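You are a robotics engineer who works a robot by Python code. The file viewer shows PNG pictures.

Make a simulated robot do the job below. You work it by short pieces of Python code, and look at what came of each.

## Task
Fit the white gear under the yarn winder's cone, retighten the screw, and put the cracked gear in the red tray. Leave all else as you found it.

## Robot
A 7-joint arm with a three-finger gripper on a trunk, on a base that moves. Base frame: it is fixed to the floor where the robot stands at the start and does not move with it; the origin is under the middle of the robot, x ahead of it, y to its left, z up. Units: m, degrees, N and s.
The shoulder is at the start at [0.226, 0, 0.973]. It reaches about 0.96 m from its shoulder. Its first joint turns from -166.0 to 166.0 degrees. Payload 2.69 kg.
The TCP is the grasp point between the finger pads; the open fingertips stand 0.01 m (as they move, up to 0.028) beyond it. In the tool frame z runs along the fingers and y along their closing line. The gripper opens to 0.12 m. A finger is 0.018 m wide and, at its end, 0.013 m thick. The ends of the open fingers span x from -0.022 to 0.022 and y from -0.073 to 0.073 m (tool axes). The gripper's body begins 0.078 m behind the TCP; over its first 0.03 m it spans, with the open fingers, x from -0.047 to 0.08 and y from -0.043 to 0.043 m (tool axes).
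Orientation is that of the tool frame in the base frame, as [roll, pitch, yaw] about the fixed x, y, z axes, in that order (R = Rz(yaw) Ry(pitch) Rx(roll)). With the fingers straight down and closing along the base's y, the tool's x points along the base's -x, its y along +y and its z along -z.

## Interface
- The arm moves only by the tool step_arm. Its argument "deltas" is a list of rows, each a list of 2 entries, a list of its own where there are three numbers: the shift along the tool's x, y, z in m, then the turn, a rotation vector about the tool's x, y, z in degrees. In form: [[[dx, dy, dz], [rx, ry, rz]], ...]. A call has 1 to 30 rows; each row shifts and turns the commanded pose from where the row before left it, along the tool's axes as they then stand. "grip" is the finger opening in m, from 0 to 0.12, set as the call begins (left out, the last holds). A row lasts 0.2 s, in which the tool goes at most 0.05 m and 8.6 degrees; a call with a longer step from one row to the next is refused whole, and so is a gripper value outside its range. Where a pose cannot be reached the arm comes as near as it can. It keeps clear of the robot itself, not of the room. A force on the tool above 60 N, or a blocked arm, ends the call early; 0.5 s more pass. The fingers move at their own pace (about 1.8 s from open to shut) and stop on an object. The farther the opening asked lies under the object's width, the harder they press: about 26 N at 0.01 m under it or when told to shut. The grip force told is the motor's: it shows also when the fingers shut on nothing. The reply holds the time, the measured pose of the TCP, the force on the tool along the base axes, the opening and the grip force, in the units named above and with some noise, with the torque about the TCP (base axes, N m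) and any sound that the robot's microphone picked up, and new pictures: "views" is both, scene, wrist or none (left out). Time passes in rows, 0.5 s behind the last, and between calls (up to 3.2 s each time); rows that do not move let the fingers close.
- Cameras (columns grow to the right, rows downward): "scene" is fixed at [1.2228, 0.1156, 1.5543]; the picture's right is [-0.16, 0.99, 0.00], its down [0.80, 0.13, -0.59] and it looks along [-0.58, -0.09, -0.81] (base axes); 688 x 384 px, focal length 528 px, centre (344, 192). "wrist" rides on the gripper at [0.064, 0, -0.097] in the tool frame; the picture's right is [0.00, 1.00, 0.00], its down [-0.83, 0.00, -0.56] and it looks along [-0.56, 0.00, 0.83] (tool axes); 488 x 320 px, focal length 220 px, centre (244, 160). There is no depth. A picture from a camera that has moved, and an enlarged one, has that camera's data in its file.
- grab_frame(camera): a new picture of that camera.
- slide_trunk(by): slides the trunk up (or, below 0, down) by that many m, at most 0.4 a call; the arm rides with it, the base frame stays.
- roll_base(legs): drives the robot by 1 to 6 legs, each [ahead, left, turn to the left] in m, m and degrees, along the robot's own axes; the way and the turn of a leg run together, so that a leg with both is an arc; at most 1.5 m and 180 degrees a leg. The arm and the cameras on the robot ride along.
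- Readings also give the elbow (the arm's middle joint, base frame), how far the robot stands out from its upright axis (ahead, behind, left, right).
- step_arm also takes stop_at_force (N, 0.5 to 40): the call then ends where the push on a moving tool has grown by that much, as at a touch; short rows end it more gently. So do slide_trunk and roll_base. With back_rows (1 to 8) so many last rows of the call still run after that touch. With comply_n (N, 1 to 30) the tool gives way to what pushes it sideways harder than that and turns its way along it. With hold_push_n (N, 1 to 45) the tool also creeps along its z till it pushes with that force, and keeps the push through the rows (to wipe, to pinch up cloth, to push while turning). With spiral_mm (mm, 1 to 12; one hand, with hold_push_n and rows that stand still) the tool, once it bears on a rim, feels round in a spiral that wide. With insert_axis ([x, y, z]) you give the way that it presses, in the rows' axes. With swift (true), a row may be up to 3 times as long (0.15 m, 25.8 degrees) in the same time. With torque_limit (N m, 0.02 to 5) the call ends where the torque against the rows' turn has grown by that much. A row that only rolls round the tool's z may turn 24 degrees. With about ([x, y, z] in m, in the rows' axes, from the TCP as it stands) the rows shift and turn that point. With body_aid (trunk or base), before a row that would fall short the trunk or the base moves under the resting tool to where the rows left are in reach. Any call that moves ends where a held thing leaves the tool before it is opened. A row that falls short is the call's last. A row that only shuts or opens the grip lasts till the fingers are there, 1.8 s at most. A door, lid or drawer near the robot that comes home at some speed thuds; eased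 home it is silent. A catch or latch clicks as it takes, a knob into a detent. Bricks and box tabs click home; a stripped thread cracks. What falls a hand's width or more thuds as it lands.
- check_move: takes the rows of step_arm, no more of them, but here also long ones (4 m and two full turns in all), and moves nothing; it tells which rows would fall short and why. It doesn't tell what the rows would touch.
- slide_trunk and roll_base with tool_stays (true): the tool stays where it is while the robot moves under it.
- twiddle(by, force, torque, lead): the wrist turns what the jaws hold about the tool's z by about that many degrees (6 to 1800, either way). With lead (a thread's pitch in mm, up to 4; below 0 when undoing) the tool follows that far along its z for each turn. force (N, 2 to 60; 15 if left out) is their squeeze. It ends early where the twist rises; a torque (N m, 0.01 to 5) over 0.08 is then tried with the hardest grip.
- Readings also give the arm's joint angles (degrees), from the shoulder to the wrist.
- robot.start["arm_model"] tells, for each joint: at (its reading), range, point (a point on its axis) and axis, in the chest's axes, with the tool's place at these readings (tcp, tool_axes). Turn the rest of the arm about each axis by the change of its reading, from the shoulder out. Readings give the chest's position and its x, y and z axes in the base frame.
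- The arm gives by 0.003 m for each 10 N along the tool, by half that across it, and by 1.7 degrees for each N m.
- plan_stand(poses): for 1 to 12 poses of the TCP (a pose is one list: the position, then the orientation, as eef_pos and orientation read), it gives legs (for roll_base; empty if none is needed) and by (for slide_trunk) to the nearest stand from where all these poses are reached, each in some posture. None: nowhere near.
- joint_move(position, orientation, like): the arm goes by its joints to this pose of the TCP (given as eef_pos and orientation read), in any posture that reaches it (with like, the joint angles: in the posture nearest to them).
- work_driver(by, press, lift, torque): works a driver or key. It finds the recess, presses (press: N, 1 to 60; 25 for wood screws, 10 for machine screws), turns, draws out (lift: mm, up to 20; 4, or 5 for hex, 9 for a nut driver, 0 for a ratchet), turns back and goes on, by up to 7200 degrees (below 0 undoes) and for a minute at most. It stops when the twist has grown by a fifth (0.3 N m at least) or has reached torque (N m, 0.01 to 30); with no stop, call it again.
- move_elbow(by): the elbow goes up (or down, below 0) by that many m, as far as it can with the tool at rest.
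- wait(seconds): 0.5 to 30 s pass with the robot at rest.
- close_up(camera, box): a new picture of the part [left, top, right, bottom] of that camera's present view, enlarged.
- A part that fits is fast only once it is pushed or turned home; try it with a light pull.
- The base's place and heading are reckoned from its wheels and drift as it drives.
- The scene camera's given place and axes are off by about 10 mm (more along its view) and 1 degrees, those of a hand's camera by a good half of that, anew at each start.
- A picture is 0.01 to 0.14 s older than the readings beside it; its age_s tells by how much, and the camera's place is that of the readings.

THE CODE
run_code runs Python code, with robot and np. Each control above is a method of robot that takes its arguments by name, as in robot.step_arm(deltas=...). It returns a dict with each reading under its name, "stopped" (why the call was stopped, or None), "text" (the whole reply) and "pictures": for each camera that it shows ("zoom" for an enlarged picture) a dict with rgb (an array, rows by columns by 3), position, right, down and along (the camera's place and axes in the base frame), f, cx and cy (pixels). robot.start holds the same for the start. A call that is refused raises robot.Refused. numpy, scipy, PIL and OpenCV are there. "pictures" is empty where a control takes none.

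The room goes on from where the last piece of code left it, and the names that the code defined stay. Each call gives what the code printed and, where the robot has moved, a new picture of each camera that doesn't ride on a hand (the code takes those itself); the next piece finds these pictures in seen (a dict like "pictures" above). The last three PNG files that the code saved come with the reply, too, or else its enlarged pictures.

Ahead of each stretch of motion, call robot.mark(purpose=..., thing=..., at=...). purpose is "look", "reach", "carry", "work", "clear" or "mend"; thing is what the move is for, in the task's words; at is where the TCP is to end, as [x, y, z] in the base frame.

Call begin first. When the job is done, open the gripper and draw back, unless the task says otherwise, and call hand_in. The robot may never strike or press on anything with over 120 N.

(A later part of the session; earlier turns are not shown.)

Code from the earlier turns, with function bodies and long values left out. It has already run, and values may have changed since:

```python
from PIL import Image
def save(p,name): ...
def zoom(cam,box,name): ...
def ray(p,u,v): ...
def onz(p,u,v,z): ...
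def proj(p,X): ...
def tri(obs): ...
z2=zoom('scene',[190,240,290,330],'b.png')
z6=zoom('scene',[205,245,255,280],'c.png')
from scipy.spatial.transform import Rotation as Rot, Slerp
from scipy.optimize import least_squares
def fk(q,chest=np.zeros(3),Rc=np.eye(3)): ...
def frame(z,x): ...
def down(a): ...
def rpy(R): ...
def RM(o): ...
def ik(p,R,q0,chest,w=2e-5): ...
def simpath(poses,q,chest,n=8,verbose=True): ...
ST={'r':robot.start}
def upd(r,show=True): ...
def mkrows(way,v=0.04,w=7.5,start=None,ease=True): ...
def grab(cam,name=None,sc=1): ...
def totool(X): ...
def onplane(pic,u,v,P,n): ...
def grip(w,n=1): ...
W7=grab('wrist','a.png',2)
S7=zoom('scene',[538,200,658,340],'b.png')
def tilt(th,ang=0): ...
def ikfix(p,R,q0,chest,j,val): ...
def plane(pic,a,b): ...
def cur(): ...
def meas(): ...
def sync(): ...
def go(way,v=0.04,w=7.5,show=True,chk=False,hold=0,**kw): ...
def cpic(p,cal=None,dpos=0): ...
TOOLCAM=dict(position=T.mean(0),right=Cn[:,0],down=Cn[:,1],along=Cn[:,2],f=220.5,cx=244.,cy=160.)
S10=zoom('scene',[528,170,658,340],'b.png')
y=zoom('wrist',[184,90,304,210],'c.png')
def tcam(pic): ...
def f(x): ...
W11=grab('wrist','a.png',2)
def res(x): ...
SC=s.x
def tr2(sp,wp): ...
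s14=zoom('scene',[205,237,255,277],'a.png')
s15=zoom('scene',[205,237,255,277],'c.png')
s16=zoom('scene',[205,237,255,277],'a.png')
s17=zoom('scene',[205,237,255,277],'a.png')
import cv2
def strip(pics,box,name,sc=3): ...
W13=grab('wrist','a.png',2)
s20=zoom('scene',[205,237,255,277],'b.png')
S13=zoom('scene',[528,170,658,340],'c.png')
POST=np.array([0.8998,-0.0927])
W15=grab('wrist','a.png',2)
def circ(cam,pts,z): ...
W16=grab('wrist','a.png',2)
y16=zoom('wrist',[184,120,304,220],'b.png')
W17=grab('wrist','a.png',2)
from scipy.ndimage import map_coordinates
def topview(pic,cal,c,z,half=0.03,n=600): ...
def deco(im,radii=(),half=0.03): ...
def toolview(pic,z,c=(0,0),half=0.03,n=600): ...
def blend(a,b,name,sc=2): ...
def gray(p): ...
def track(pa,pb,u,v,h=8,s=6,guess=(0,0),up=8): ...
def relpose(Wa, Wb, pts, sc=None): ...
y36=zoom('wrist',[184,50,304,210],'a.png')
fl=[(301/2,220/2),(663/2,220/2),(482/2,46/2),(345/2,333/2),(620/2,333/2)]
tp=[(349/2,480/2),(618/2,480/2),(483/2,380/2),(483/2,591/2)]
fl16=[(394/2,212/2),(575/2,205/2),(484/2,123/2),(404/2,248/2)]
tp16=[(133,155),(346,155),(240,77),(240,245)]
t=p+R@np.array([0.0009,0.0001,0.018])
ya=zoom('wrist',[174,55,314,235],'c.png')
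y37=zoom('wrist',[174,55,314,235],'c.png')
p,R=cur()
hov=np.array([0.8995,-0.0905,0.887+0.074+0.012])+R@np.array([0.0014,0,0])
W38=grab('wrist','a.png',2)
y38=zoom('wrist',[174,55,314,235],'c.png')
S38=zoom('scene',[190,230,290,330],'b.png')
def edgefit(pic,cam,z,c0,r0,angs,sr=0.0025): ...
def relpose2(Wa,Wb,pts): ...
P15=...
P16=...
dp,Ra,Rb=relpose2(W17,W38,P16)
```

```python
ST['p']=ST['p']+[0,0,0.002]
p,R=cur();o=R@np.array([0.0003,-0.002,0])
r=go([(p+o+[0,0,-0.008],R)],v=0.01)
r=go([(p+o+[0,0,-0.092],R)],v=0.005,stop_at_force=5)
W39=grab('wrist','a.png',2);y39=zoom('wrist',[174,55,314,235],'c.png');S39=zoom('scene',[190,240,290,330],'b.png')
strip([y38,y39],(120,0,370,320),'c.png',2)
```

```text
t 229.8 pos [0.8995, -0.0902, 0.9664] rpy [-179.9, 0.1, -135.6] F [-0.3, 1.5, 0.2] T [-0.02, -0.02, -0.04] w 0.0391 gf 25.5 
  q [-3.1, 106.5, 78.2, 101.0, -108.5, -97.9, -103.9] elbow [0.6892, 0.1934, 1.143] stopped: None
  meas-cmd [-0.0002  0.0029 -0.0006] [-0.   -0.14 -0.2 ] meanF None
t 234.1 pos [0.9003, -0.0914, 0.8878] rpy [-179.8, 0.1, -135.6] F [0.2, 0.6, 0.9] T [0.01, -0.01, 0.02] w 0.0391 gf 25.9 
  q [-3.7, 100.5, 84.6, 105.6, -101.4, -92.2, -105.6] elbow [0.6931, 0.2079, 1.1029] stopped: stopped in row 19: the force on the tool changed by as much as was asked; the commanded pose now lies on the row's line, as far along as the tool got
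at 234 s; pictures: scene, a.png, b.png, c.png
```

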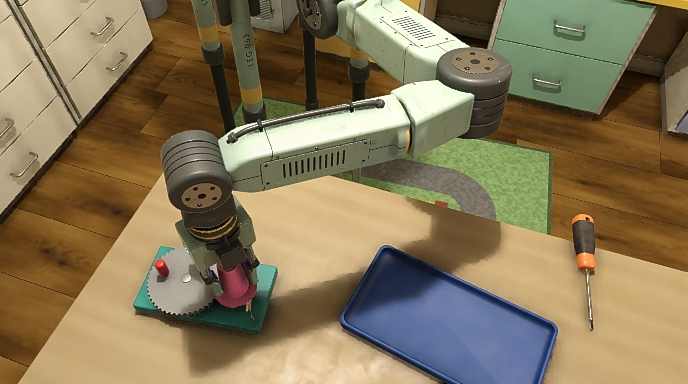

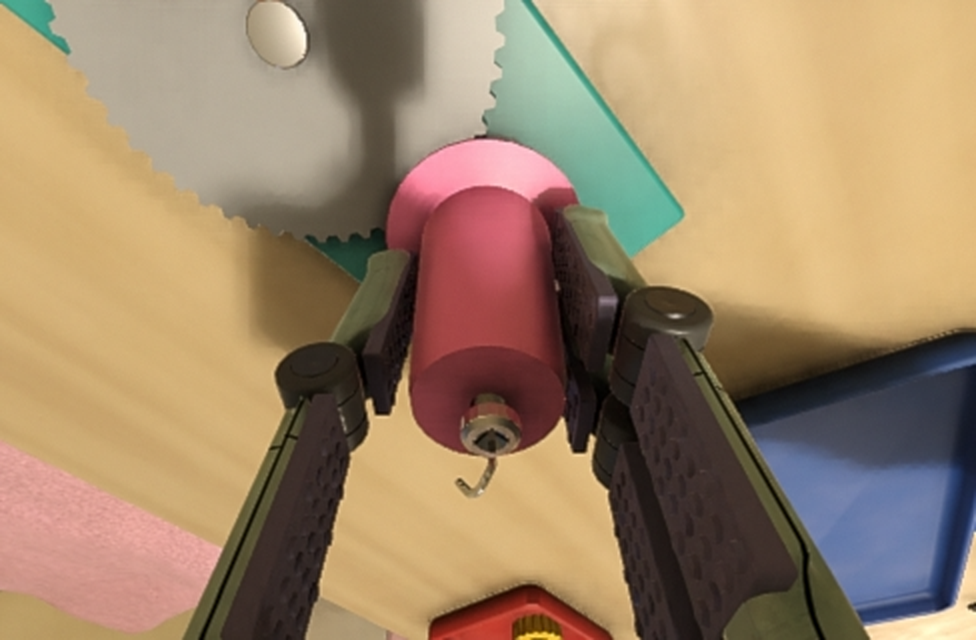

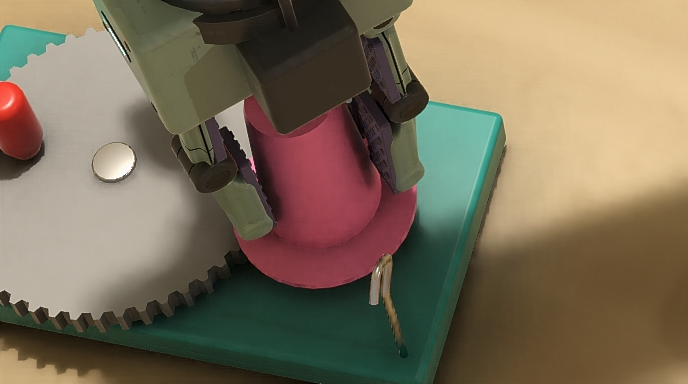

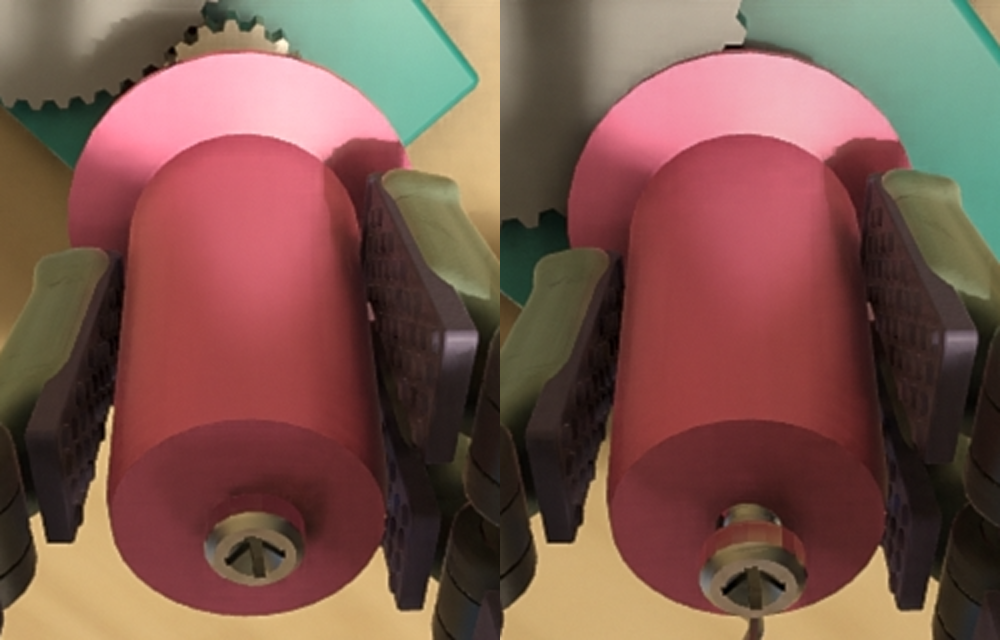

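```python
robot.mark(purpose='clear',thing='cone',at=[0.90,-0.091,0.96])
r=grip(0.052)
ST['p']=(ST['p']+meas()[0])/2
y40=zoom('wrist',[194,160,294,240],'c.png')
p,R=cur()
robot.mark(purpose='reach',thing='screwdriver',at=[0.672,0.4574,0.819])
way=[(p+[0,0,0.075],R),([0.86,-0.01,0.995],tilt(90,38)),([0.77,0.20,1.0],tilt(80,22)),([0.69,0.39,0.96],tilt(45,5)),([0.654,0.456,0.865],tilt(8)),([0.662,0.4574,0.8197],tilt(3))]
r=go(way)
W41=grab('wrist');y41=zoom('wrist',[184,90,304,210],'a.png');blend(y,y41,'a.png')
s41=zoom('scene',[205,237,255,277],'b.png');blend(s20,s41,'b.png',1)
```

```text
t 234.8 pos [0.9003, -0.0914, 0.8878] rpy [-179.8, 0.1, -135.6] F [0.2, 0.8, -0.1] T [-0.01, 0.01, 0.0] w 0.0519 gf 0.1 
  q [-3.7, 100.5, 84.7, 105.6, -101.4, -92.2, -105.6] elbow [0.6931, 0.2079, 1.1029] stopped: None
t 240.6 pos [0.6609, 0.4552, 0.8241] rpy [176.8, 86.8, 177.2] F [0.5, 0.0, 0.0] T [-0.02, -0.03, 0.0] w 0.0519 gf 0.1 
  q [-95.8, 28.9, 62.4, 101.0, -104.9, -69.7, 64.4] elbow [0.3018, 0.1294, 0.7252] stopped: None
  meas-cmd [-0.0011 -0.0022  0.0044] [0.18 0.2  0.4 ] meanF None
at 241 s; pictures: scene, c.png, a.png, b.png
```

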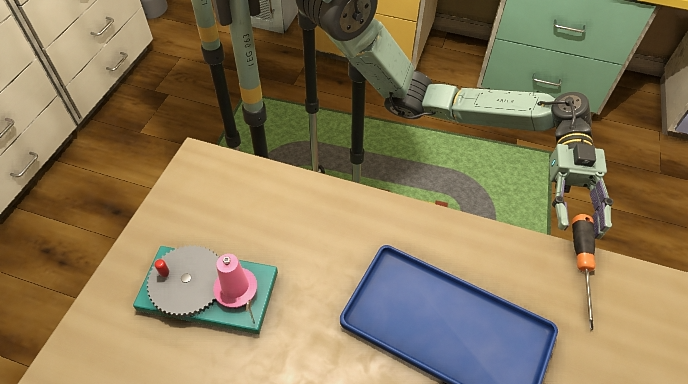

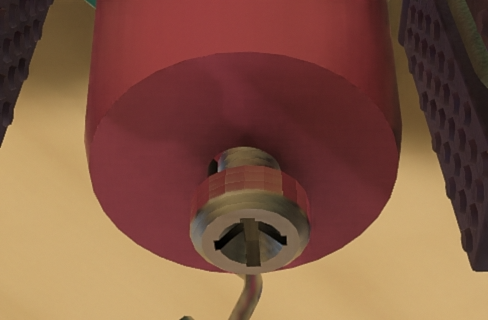

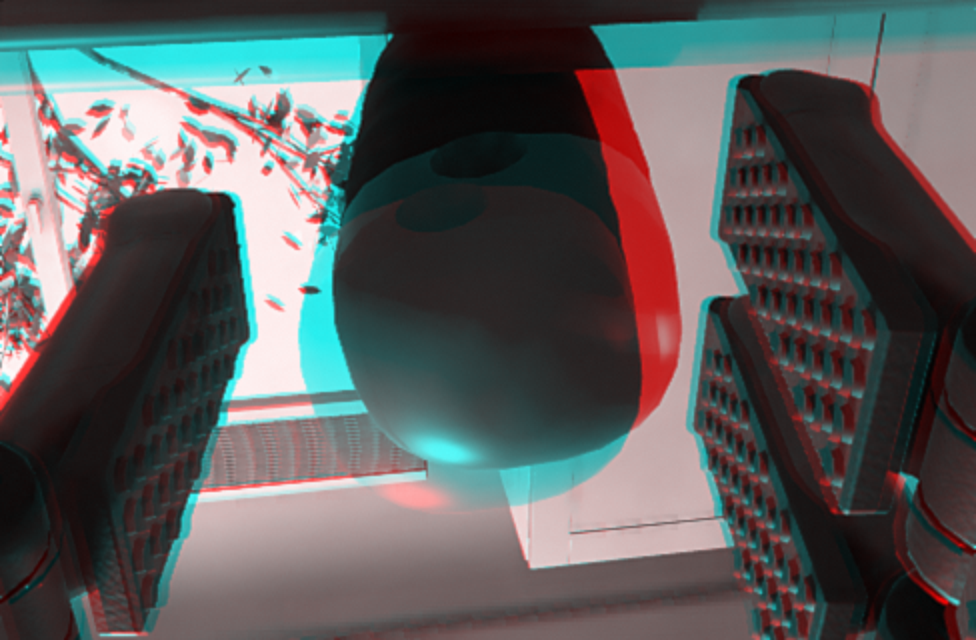

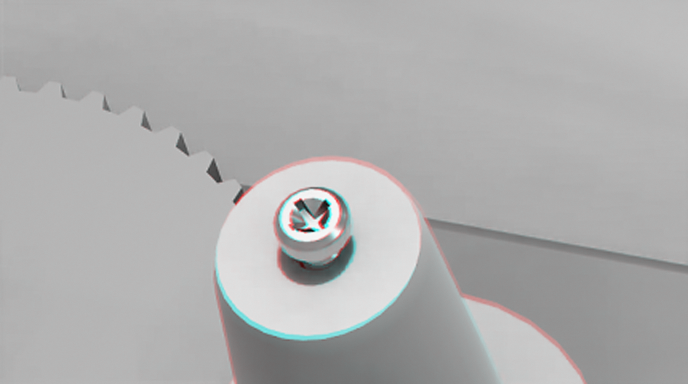

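```python
S41=zoom('scene',[528,170,658,340],'b.png');blend(S10,S41,'b.png')
k1,m=track(S10,S41,401,76,h=14,s=12,up=4);k2,m2=track(S10,S41,509,79,h=14,s=12,up=4);dk=(k1+k2)/2-[455,77.5]
h1,m3=track(S10,S41,455,112,h=14,s=6,up=4);dh=h1-[455,112]
t1,m4=track(S10,S41,473,350,h=14,s=8,up=4);dt=t1-[473,350]
print(dk,dh,dt,m,m2,m3,m4)
cs=cpic(S10,SC);K=np.array([0.63,0.4578,0.83]);H0=onz(tcam(y),221,103,0.013);Rt=tilt(3)
def f(d): return np.r_[(proj(cs,K+d)-proj(cs,K)-(dk-dh))/0.7,(proj(tcam(y41),H0-Rt.T@d)-[239.5,77.5])/1.5]
s=least_squares(f,np.zeros(3),x_scale=1e-3);print('hand rel. to driver, vs first approach',s.x,s.fun)
DD=s.x
```

```text
[-2.875 -5.75 ] [-0.5 -1. ] [-3.75 -2.  ] 0.9776014685630798 0.9606640338897705 0.9892341494560242 0.9597413539886475
hand rel. to driver, vs first approach [-0.0004 -0.0035  0.0049] [ 0.1192 -0.0513  0.0593  0.041 ]
at 241 s; pictures: b.png
```

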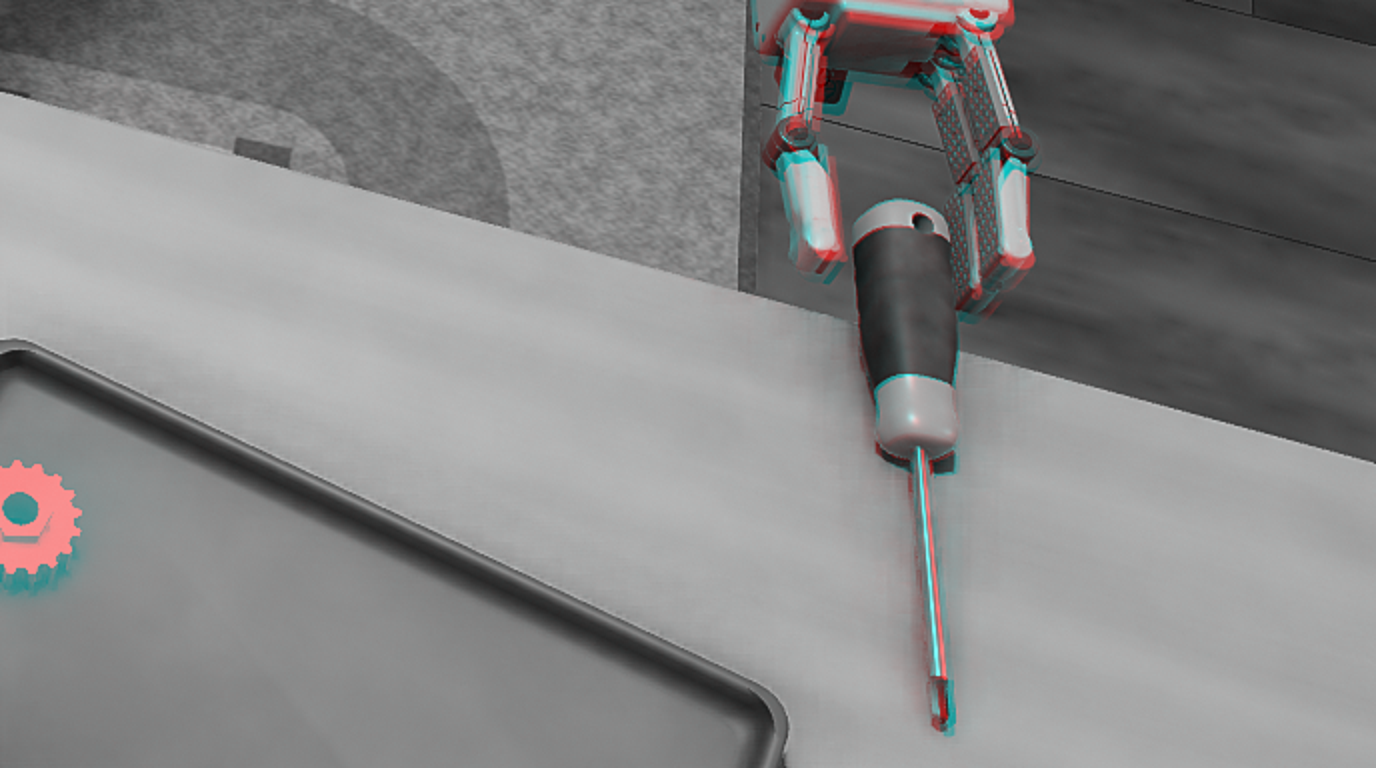

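```python
ST['p']=np.array([0.6612,0.4578,0.8192])+DD;ST['R']=meas()[1]
r=go([([0.6717,0.4573,0.8192],tilt(3,-0.5))],grip=0.042,v=0.01)
W42=grab('wrist')
r=grip(0.0,1)
W43=grab('wrist');blend(W11,W43,'c.png')
robot.mark(purpose='carry',thing='screwdriver',at=[0.899,-0.0955,1.12])
way=[([0.668,0.455,0.875],tilt(6)),([0.69,0.41,0.99],tilt(42,-3)),([0.74,0.28,1.10],tilt(76,-12)),([0.82,0.08,1.138],tilt(88,-28)),([0.899,-0.0955,1.131],tilt(90,-40))]
if r['gripper_width']>0.03: r=go(way)
s44=zoom('scene',[205,232,255,272],'a.png')
y44=zoom('wrist',[221,58,263,86],'b.png')
```

```text
t 241.5 pos [0.6705, 0.459, 0.8194] rpy [173.0, 87.3, 172.4] F [0.1, 0.1, -0.1] T [-0.02, 0.04, 0.02] w 0.042 gf 0.1 
  q [-93.5, 29.3, 61.7, 98.8, -105.9, -69.2, 66.4] elbow [0.3067, 0.139, 0.7317] stopped: None
  meas-cmd [-0.0012  0.0017  0.0002] [ 0.33 -0.32 -0.11] meanF None
t 242.7 pos [0.6705, 0.4593, 0.8193] rpy [172.8, 87.2, 172.2] F [-0.2, 0.6, -0.8] T [-0.03, 0.0, 0.04] w 0.0327 gf 25.6 
  q [-93.5, 29.3, 61.7, 98.8, -105.9, -69.2, 66.4] elbow [0.3067, 0.139, 0.7317] stopped: None
t 247.8 pos [0.8938, -0.0925, 1.1282] rpy [179.7, 0.0, 139.9] F [0.8, 0.3, -1.0] T [-0.03, -0.02, -0.03] w 0.0327 gf 25.8 
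  q [-0.6, 122.0, 71.8, 84.6, -121.6, -108.4, -12.8] elbow [0.6663, 0.1554, 1.2328] stopped: None
  meas-cmd [-0.0052  0.003  -0.0028] [ 0.23 -0.19 -0.1 ] meanF None
at 248 s; pictures: scene, c.png, a.png, b.png
```

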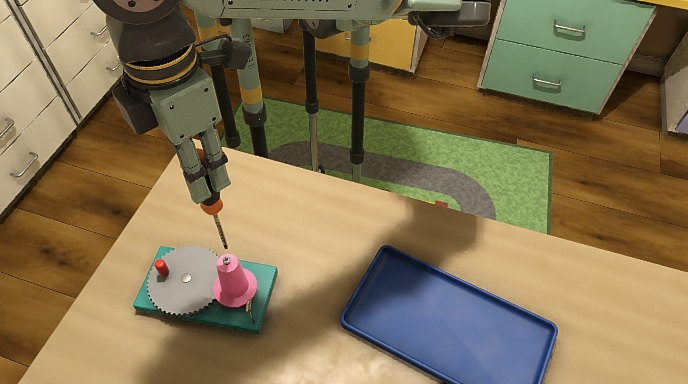

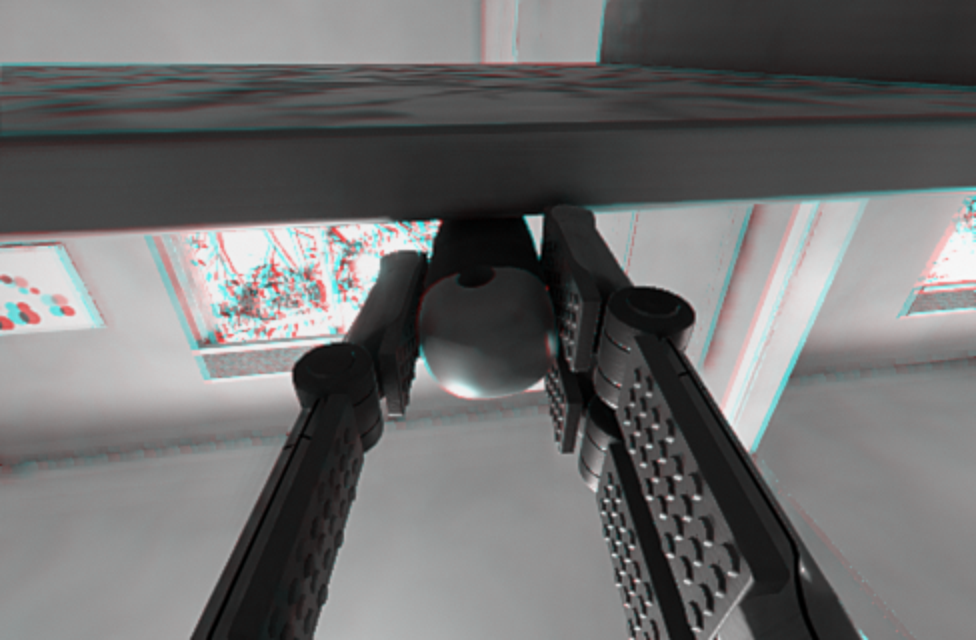

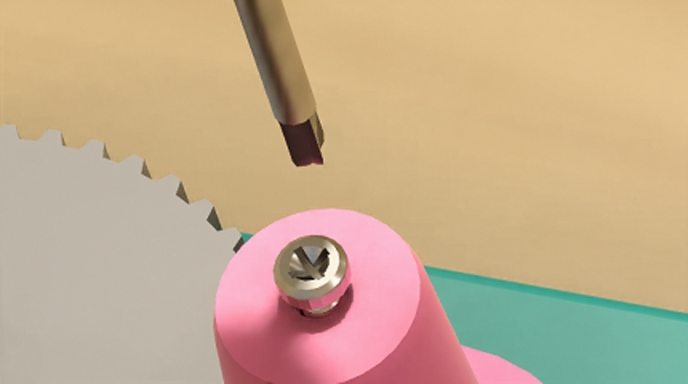

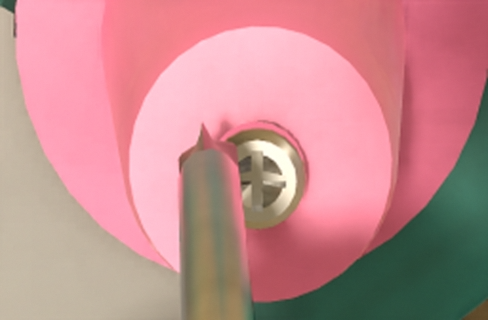

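```python
pm,Rm=meas()
Xt,e=tr2((s44,308,162),(y44,205,146));print('tip',Xt,e,Rm.T@(Xt-pm));TIP=Rm.T@(Xt-pm)
Xs,e=tr2((s44,310,263),(y44,257,183));print('screw',Xs,e,Xs-Xt)
n1,d1=plane(cpic(s44,SC),(253,0),(308,162));n2,d2=plane(cpic(y44),(217,319),(207,146));dd=np.cross(n1,n2);dd/=np.linalg.norm(dd);print('shaft dir',dd)
p,R=cur()
Rc=Rot.from_rotvec(np.cross(dd*np.sign(dd[2]),[0,0,1])).as_matrix();Rn=Rc@R
tgt=p+(Xs+[0,0,0.006]-Xt)+R@TIP-Rn@TIP
robot.mark(purpose='reach',thing='screw',at=(pm+tgt-p).tolist())
r=go([(tgt,Rn)],v=0.01)
s45=zoom('scene',[205,237,255,277],'a.png')
y45=zoom('wrist',[221,58,263,86],'b.png')
```

```text
tip [ 0.8903 -0.0944  0.933 ] [0.00022378460546896247, 0.00022378460546892409] [ 0.0015 -0.0047  0.1952]
screw [ 0.8993 -0.0941  0.919 ] [0.0006310160425034372, 0.0006310160425034236] [ 0.009   0.0002 -0.014 ]
shaft dir [0.0202 0.0073 0.9998]
t 248.5 pos [0.8972, -0.0933, 1.1208] rpy [179.1, 0.7, 139.9] F [-0.2, -1.0, -1.0] T [-0.03, 0.01, -0.01] w 0.0327 gf 25.6 
  q [-0.2, 120.2, 70.9, 85.3, -119.1, -108.4, -13.5] elbow [0.6731, 0.1586, 1.2215] stopped: None
  meas-cmd [-0.0068  0.0034 -0.0022] [-0.18  0.05 -0.1 ] meanF None
at 248 s; pictures: scene, a.png, b.png
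```

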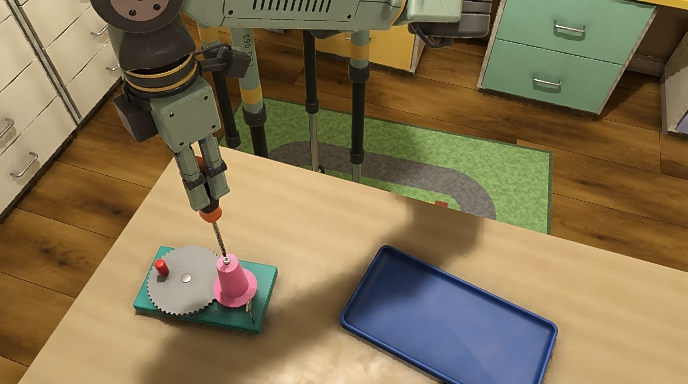

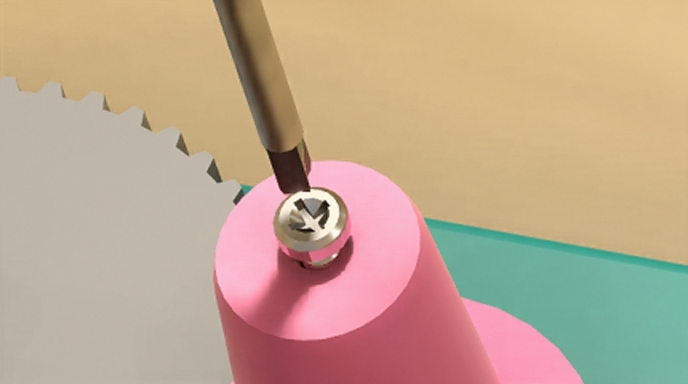

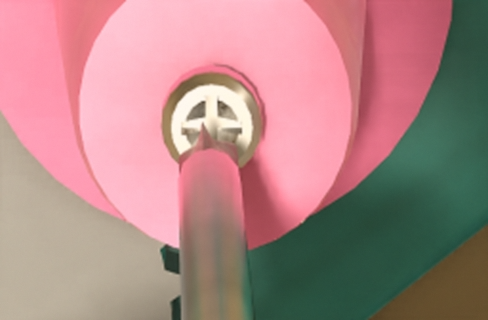

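```python
Xt,e=tr2((s45,295,188),(y45,206,146));Xs,e2=tr2((s45,310,215),(y45,212,126));d=Xs-Xt;print(d,e,e2)
p,R=cur()
if np.linalg.norm(d[:2])>0.0012:
    r=go([(p+d+[0,0,0.005],R)],v=0.01)
robot.mark(purpose='work',thing='screw',at=(meas()[0]-[0,0,0.012]).tolist())
r=upd(robot.work_driver(by=2400,press=10,lift=4));print(r['text'].split('chest axes')[1]);print([l for l in r['text'].split('\n') if 'sound' in l or 'heard' in l]);sync()
s46=zoom('scene',[205,237,255,277],'a.png')
y46=zoom('wrist',[199,45,289,105],'b.png')
strip([s15,s17,s45,s46],(265,170,370,290),'c.png')
```

```text
[ 0.0002  0.0009 -0.0075] [0.000686417222806321, 0.0006864172228063126] [0.0005525582785420038, 0.0005525582785419205]
t 303.6 pos [0.8934, -0.0941, 1.1146] rpy [179.5, -0.1, -2.9] F [0.2, -0.1, -1.4] T [-0.05, -0.01, -0.03] w 0.0327 gf 25.8 
  q [3.3, 110.7, 62.7, 86.6, -111.7, -116.3, 124.1] elbow [0.7031, 0.1587, 1.1748] stopped: None
: [[0.7496, 0.6619, 0.0], [-0.6619, 0.7496, 0.0], [0.0, 0.0, 1.0]]
turned: 848.0
[]
at 304 s; pictures: scene, a.png, b.png, c.png
```

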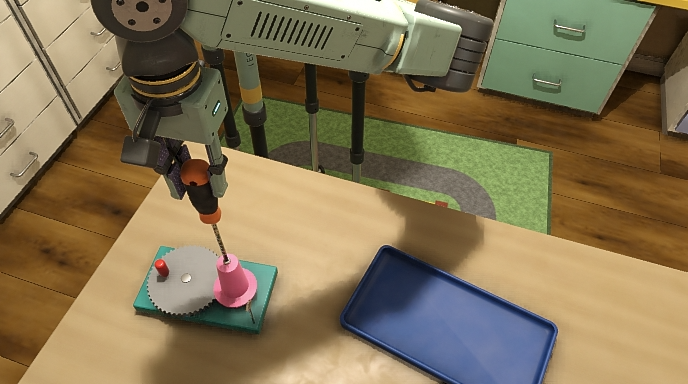

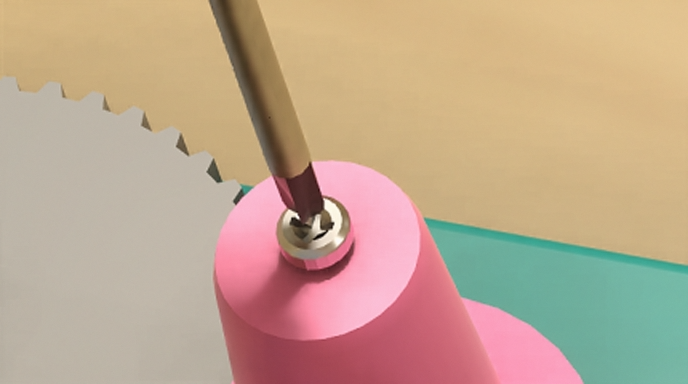

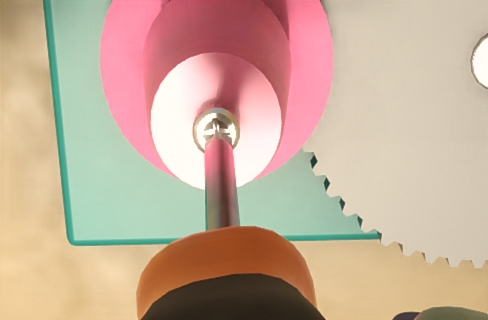

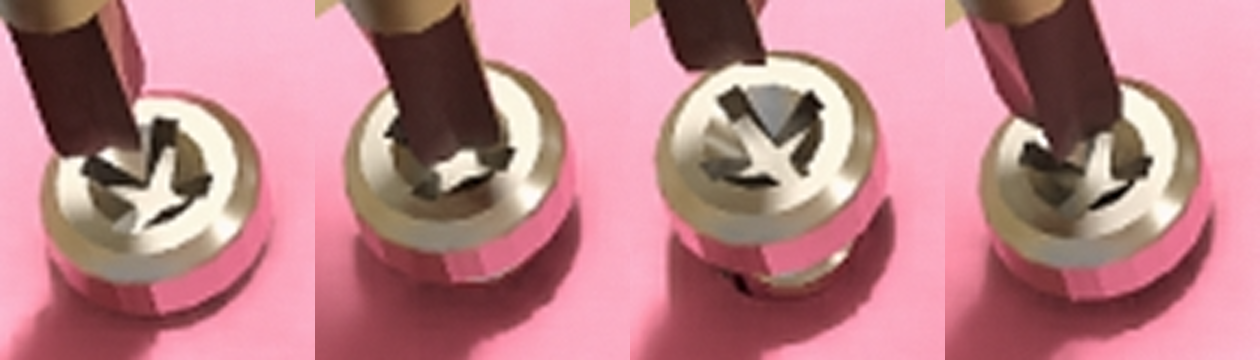

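```python
robot.mark(purpose='work',thing='screw',at=(meas()[0]-[0,0,0.005]).tolist())
r=upd(robot.work_driver(by=1200,press=10,lift=4));print(r['text']);sync()
s47=zoom('scene',[205,237,255,277],'a.png')
y47=zoom('wrist',[199,45,289,105],'b.png')
strip([s15,s16,s46,s47],(265,170,370,290),'c.png')
```

```text
t 338.8 pos [0.8925, -0.0943, 1.1073] rpy [177.7, 1.7, 121.4] F [0.5, 0.0, 0.3] T [-0.12, 0.09, 0.01] w 0.0327 gf 25.6 
  q [2.5, 108.9, 61.1, 90.3, -108.8, -115.5, -1.7] elbow [0.6987, 0.1671, 1.1669] stopped: the twist has grown
t: 338.8
eef_pos: [0.8925, -0.0943, 1.1073]
orientation: [177.7, 1.7, 121.4]
wrist_force: [0.5, 0.0, 0.3]
ft_torque: [-0.12, 0.09, 0.01]
gripper_width: 0.0327
grasp_force: 25.6
joint angles: [2.5, 108.9, 61.1, 90.3, -108.8, -115.5, -1.7]
elbow: [0.6987, 0.1671, 1.1669]
trunk travel left (down, up): [-0.611, 0.002]
robot x, y, heading: [0.254, -0.1702, 41.4]
stands out: [0.625, 0.306, 0.306, 0.413]
chest position: [0.346, -0.0853, 1.0339]
chest axes: [[0.7497, 0.6618, 0.0], [-0.6618, 0.7497, -0.0002], [-0.0001, 0.0001, 1.0]]
turned: 600.0
stopped: the twist has grown
at 339 s; pictures: scene, a.png, b.png, c.png
```

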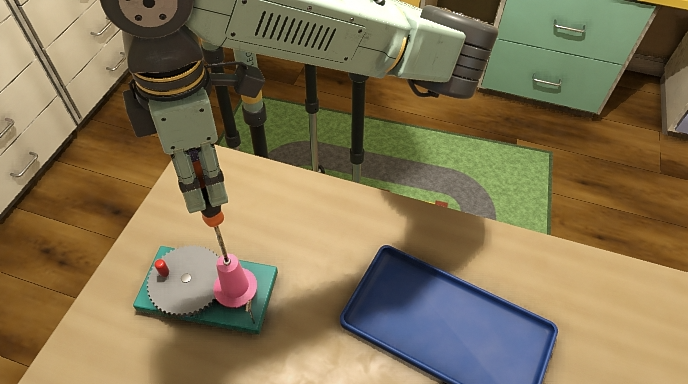

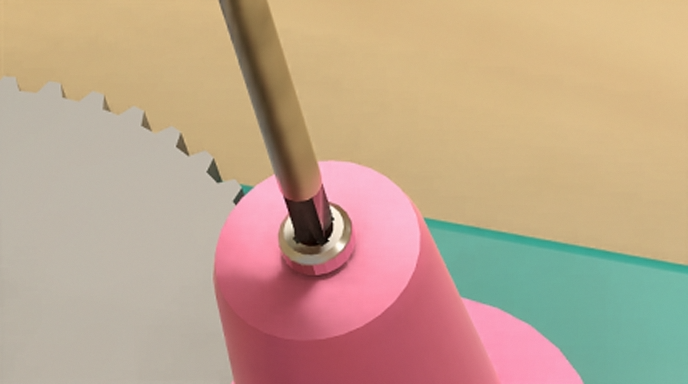

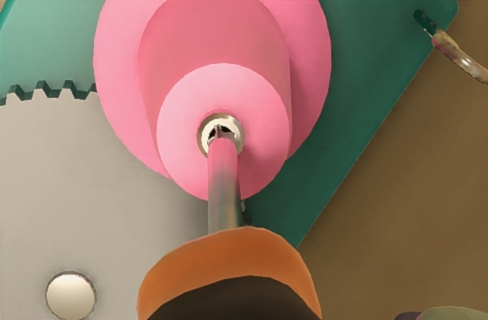

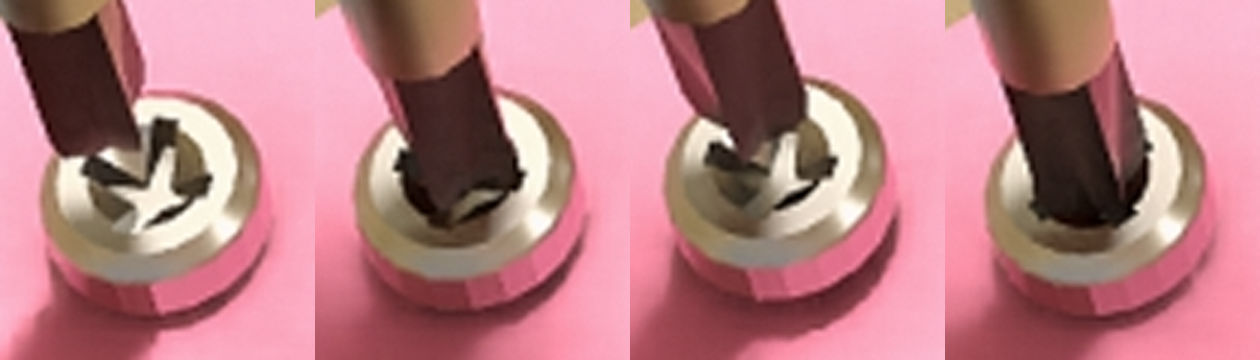

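```python
def feat(p_):
    a=np.asarray(p_['rgb']).astype(np.float32);return cv2.GaussianBlur((a[...,0]+a[...,2]-2*a[...,1])/(a.sum(2)+1),(0,0),0.7)
def outline(p_,c,angs):
    f=feat(p_);out=[]
    for a in np.radians(angs):
        rs=np.linspace(24,44,201);v=map_coordinates(f,[c[1]+rs*np.sin(a),c[0]+rs*np.cos(a)],order=3);g=np.gradient(v);i=np.argmax(g);lo=max(0,i-20);w_=np.clip(g[lo:i+21],0,None)**2;out.append((rs[lo:i+21]*w_).sum()/w_.sum())
    return np.array(out)
angs=np.r_[np.arange(50,125,5),np.arange(-55,-25,5)];c=(315,232)
ref=(outline(s14,c,angs)+outline(s15,c,angs))/2
ax2=np.array([-1.1168,-3.3031]);J=np.cos(np.radians(angs))*ax2[0]+np.sin(np.radians(angs))*ax2[1]
more=[robot.close_up(camera='scene',box=[205,237,255,277])['pictures']['zoom'] for i in range(2)]
for n_,p_ in [('s14',s14),('s15',s15),('s16',s16),('s46',s46),('s47',s47),('m',more[0]),('m',more[1])]:
    dr=outline(p_,c,angs)-ref;print(n_,'rise mm',np.median(dr[:15]/J[:15]).round(3),np.median(dr[15:]/J[15:]).round(3))
Image.fromarray(np.hstack([topview(z6,SC,[0.9002,-0.0925],0.917,0.008,400),topview(s46,SC,[0.9002,-0.0925],0.9186,0.008,400),topview(s47,SC,[0.9002,-0.0925],0.917,0.008,400)])).save('a.png')
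```

```text
s14 rise mm -0.002 -0.014
s15 rise mm 0.002 0.014
s16 rise mm 0.398 0.896
s46 rise mm 1.602 2.053
s47 rise mm -0.152 -0.14
m rise mm -0.154 -0.129
m rise mm -0.156 -0.091
at 339 s; pictures: a.png
```

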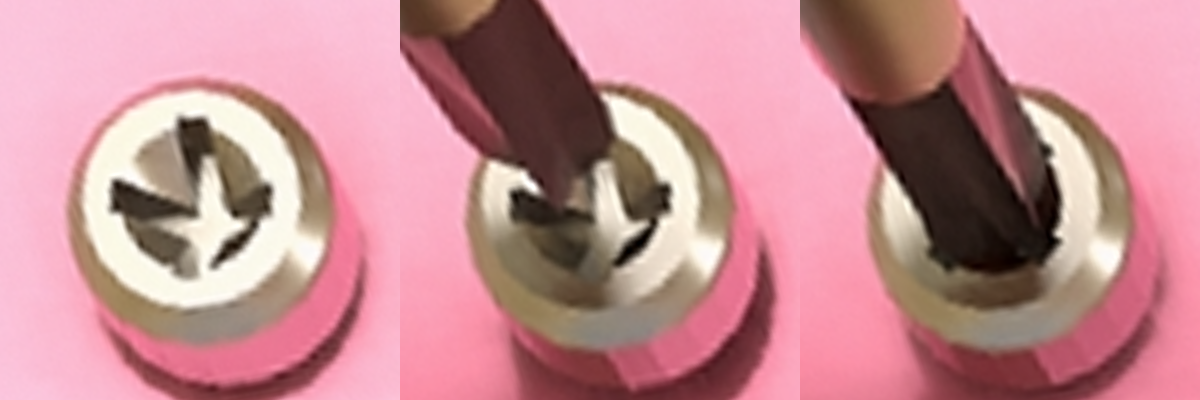

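```python
p,R=cur()
way=[(p+[0,0,0.012],R),(p+[0,0,0.026],R),([0.82,0.08,1.135],tilt(86,-35)),([0.74,0.28,1.095],tilt(74,-14)),([0.69,0.41,0.99],tilt(42,-3)),([0.665,0.455,0.877],tilt(6)),([0.666,0.4573,0.832],tilt(3))]
rows=mkrows(way);print(np.array(rows[:3]).round(4));c=robot.check_move(deltas=rows[:30])['text'];print(len(rows),c)
if c.startswith('every'):
    robot.mark(purpose='carry',thing='screwdriver',at=[0.671,0.4573,0.819])
    r=go(way)
    W48=grab('wrist');blend(W13,W48,'a.png')
    s48=zoom('scene',[190,240,290,330],'b.png')
    S48=zoom('scene',[528,170,658,340],'c.png');blend(S13,S48,'c.png',1)
```

```text
[[[-0.0003  0.0004 -0.0102]
  [ 0.      0.      0.    ]]

 [[ 0.0017  0.001  -0.0162]
  [ 0.0855 -0.1402 -1.8457]]

 [[ 0.0217  0.0041 -0.0012]
  [ 0.2125 -0.3485 -4.588 ]]]
25 every row is in reach
t 344.2 pos [0.6632, 0.4585, 0.8321] rpy [174.6, 86.9, 174.8] F [0.3, -0.1, -0.9] T [-0.03, -0.02, -0.03] w 0.0327 gf 26.2 
  q [-94.6, 29.5, 61.4, 101.1, -105.1, -69.2, 63.7] elbow [0.3031, 0.1367, 0.7306] stopped: None
  meas-cmd [-0.0028  0.0012  0.0001] [0.29 0.09 0.19] meanF None
at 344 s; pictures: scene, a.png, b.png, c.png
```

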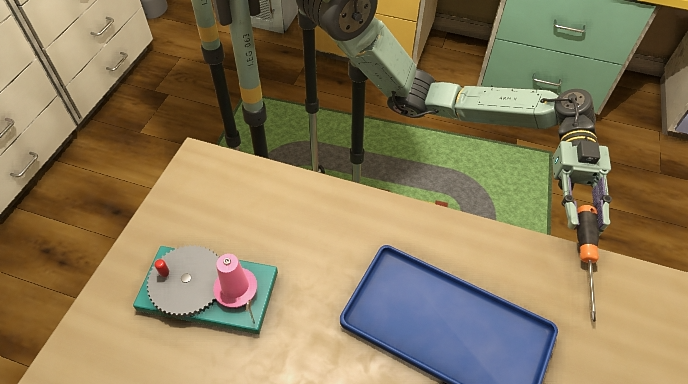

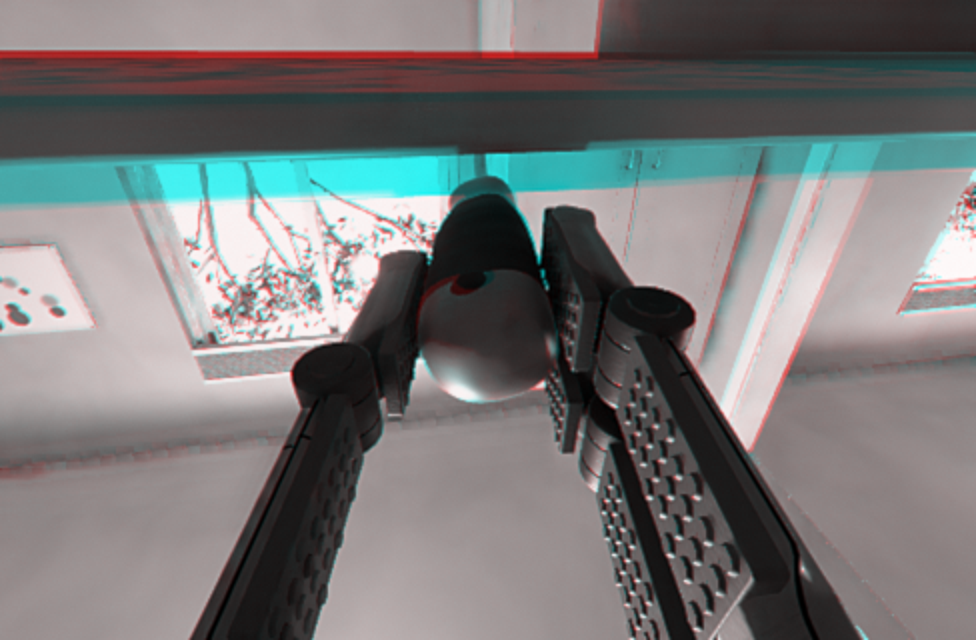

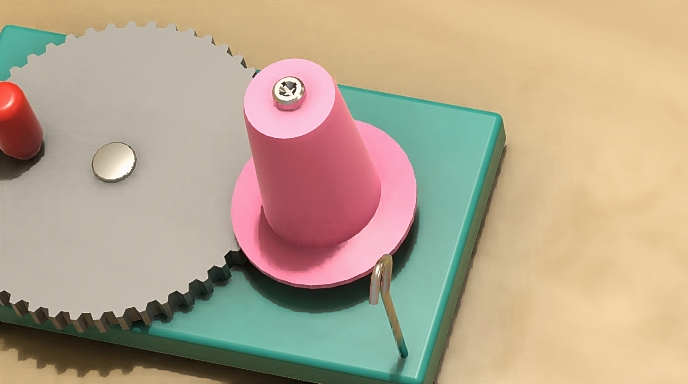

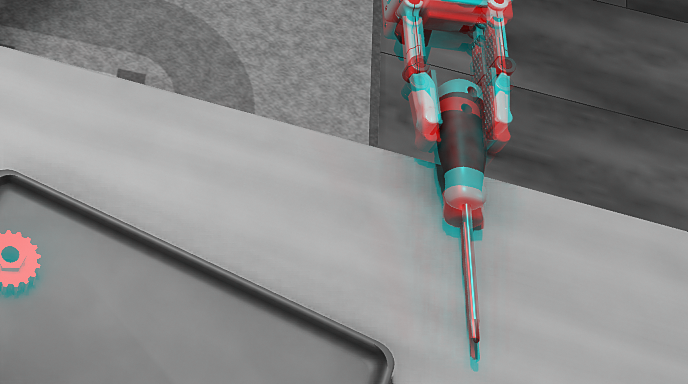

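```python
ST['p']=np.array([0.6635,0.458,0.833])
r=go([([0.670,0.457,0.826],tilt(3)),([0.670,0.457,0.815],tilt(3))],v=0.004,stop_at_force=2.5)
robot.mark(purpose='clear',thing='screwdriver',at=[0.670,0.457,0.819])
r=grip(0.05,1)
ST['p']=(ST['p']+meas()[0])/2
W49=grab('wrist','a.png',2);S49=zoom('scene',[528,170,658,340],'b.png')
way=[([0.664,0.457,0.828],tilt(25)),([0.677,0.457,0.843],tilt(58)),([0.706,0.457,0.842],tilt(90,-1))]
go(way,chk=True)
```

```text
t 346.3 pos [0.67, 0.4566, 0.8185] rpy [173.8, 86.9, 174.0] F [-0.4, -0.8, 0.3] T [0.01, 0.02, -0.02] w 0.0327 gf 26.3 
  q [-94.0, 28.2, 61.5, 100.0, -104.3, -69.2, 65.4] elbow [0.3099, 0.1305, 0.7242] stopped: stopped in row 7: the force on the tool changed by as much as was asked; the commanded pose now lies on the row's line, as far along as the tool got
t 347.0 pos [0.67, 0.4566, 0.8184] rpy [173.8, 87.0, 174.0] F [-0.2, 0.6, -0.5] T [0.0, 0.01, 0.03] w 0.0499 gf 0.1 
  q [-94.0, 28.1, 61.5, 100.0, -104.3, -69.2, 65.4] elbow [0.3099, 0.1305, 0.7242] stopped: None
14 every row is in reach
at 347 s; pictures: scene, a.png, b.png
```

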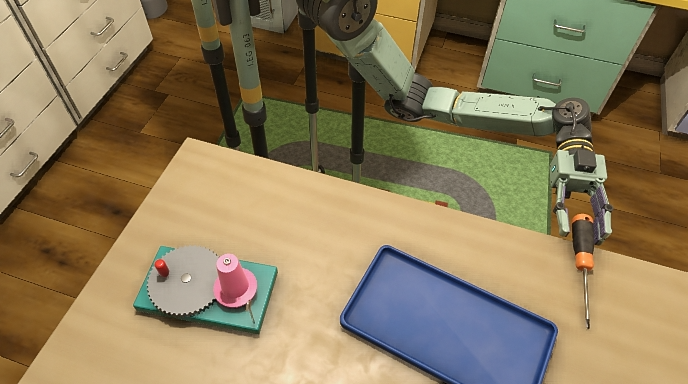

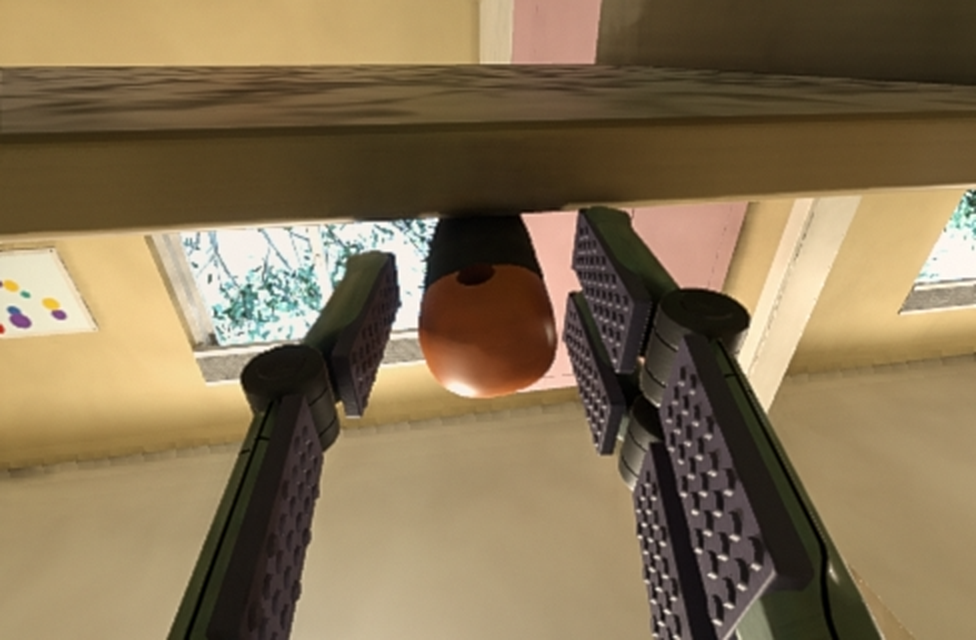

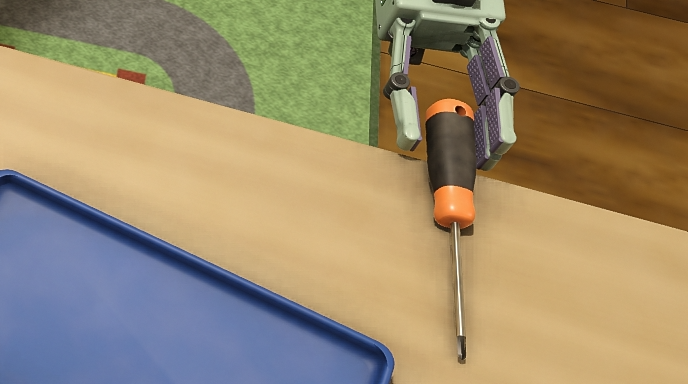

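```python
robot.mark(purpose='reach',thing='screwdriver',at=[0.708,0.4555,0.831])
way=[([0.664,0.457,0.828],tilt(25)),([0.677,0.4565,0.843],tilt(58,-1)),([0.706,0.4555,0.840],tilt(90,-2))]
r=go(way)
W50=grab('wrist','a.png',2);blend(W7,W50,'b.png');S50=zoom('scene',[538,200,658,340],'c.png');blend(S7,S50,'c.png',1)
```

```text
t 350.4 pos [0.7059, 0.4573, 0.8407] rpy [-179.9, 0.2, 177.7] F [0.8, -0.7, -0.2] T [0.01, 0.01, -0.02] w 0.0499 gf 0.1 
  q [-62.1, 85.1, 79.0, 90.7, -85.2, -100.9, 16.0] elbow [0.3752, 0.3351, 1.0126] stopped: None
  meas-cmd [-0.0001  0.0018  0.0007] [-0.11 -0.2  -0.3 ] meanF None
at 350 s; pictures: scene, a.png, b.png, c.png
```

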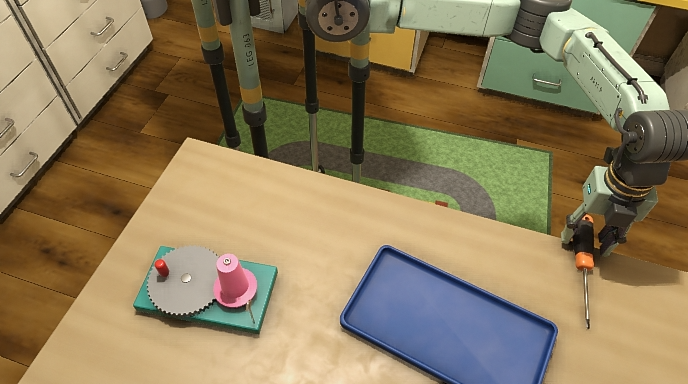

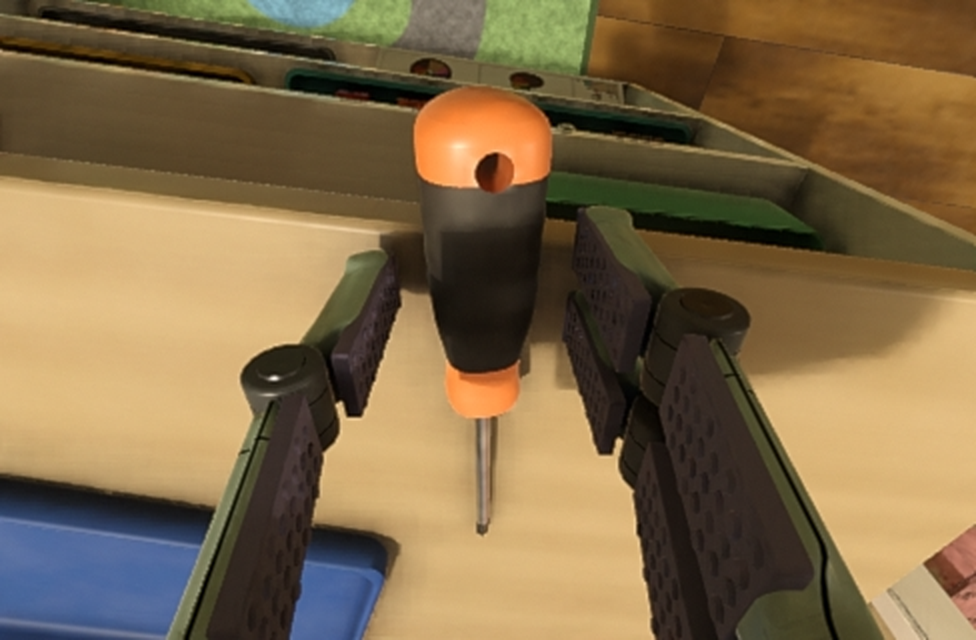

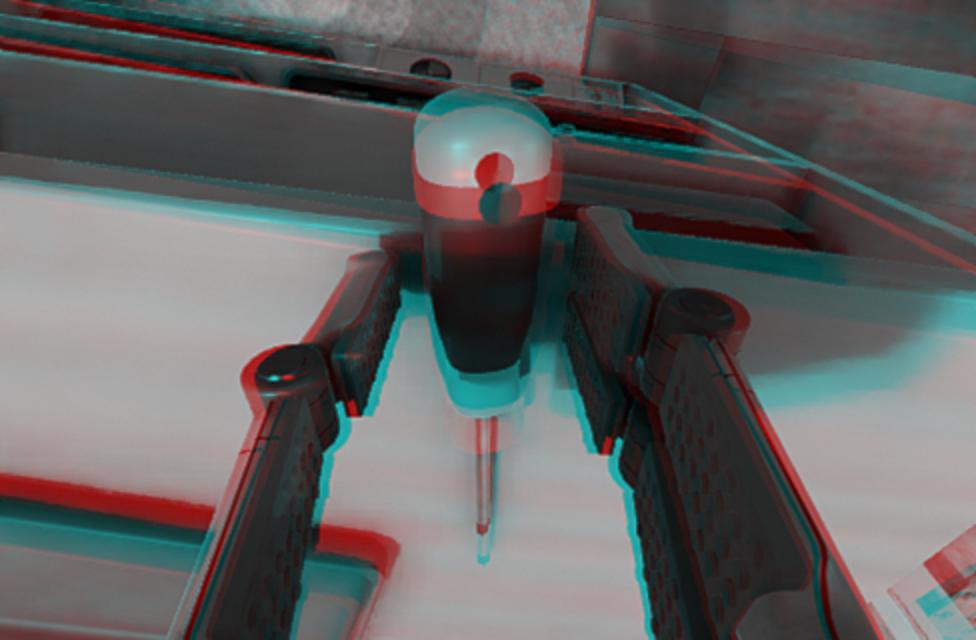

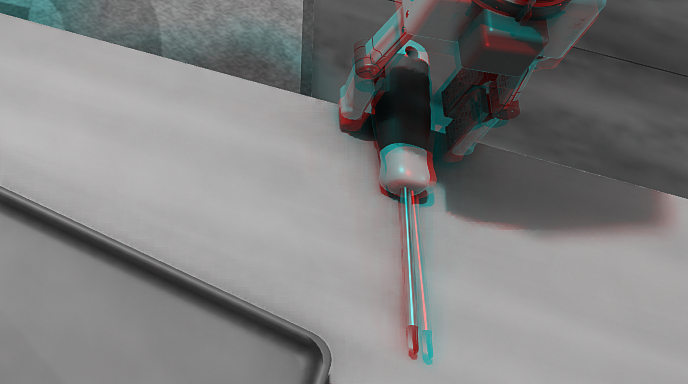

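```python
p,R=cur()
r=go([(p+R@np.array([-0.0015,-0.001,0.0100]),R)],v=0.01)
r=grip(0.024,1)
assert 0.031<r['gripper_width']<0.036
robot.mark(purpose='carry',thing='screwdriver',at=[0.905,0.218,0.833])
p,R=cur()
r=go([(p+[0.003,-0.003,0.04],R),([0.80,0.35,0.897],down(205)),([0.895,0.228,0.885],down(233)),([0.904,0.217,0.856],down(235.5))])
W51=grab('wrist','a.png',2)
S51=zoom('scene',[370,260,520,384],'b.png')
```

```text
t 351.3 pos [0.7073, 0.4556, 0.8301] rpy [180.0, 0.3, 177.6] F [-0.2, -0.3, -0.4] T [0.0, -0.05, 0.02] w 0.0499 gf 0.2 
  q [-62.2, 84.2, 79.6, 91.2, -84.2, -100.3, 15.8] elbow [0.3693, 0.3369, 1.0038] stopped: None
  meas-cmd [-0.0002  0.0012  0.0001] [-0.01 -0.3  -0.4 ] meanF None
t 352.3 pos [0.7072, 0.4556, 0.8301] rpy [180.0, 0.3, 177.7] F [0.4, 0.7, -0.8] T [0.0, -0.02, 0.03] w 0.0333 gf 20.5 
  q [-62.2, 84.2, 79.6, 91.2, -84.2, -100.3, 15.8] elbow [0.3693, 0.3369, 1.0038] stopped: None
t 355.0 pos [0.9044, 0.2162, 0.8583] rpy [-179.6, 0.0, -124.7] F [0.9, -0.4, -1.0] T [-0.02, 0.01, -0.01] w 0.0333 gf 21.2 
  q [-31.9, 91.4, 82.8, 94.5, -92.2, -96.6, -76.8] elbow [0.5547, 0.3158, 1.0485] stopped: None
  meas-cmd [ 0.0004 -0.0008  0.0023] [-0.23 -0.33 -0.2 ] meanF None
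at 355 s; pictures: scene, a.png, b.png
```

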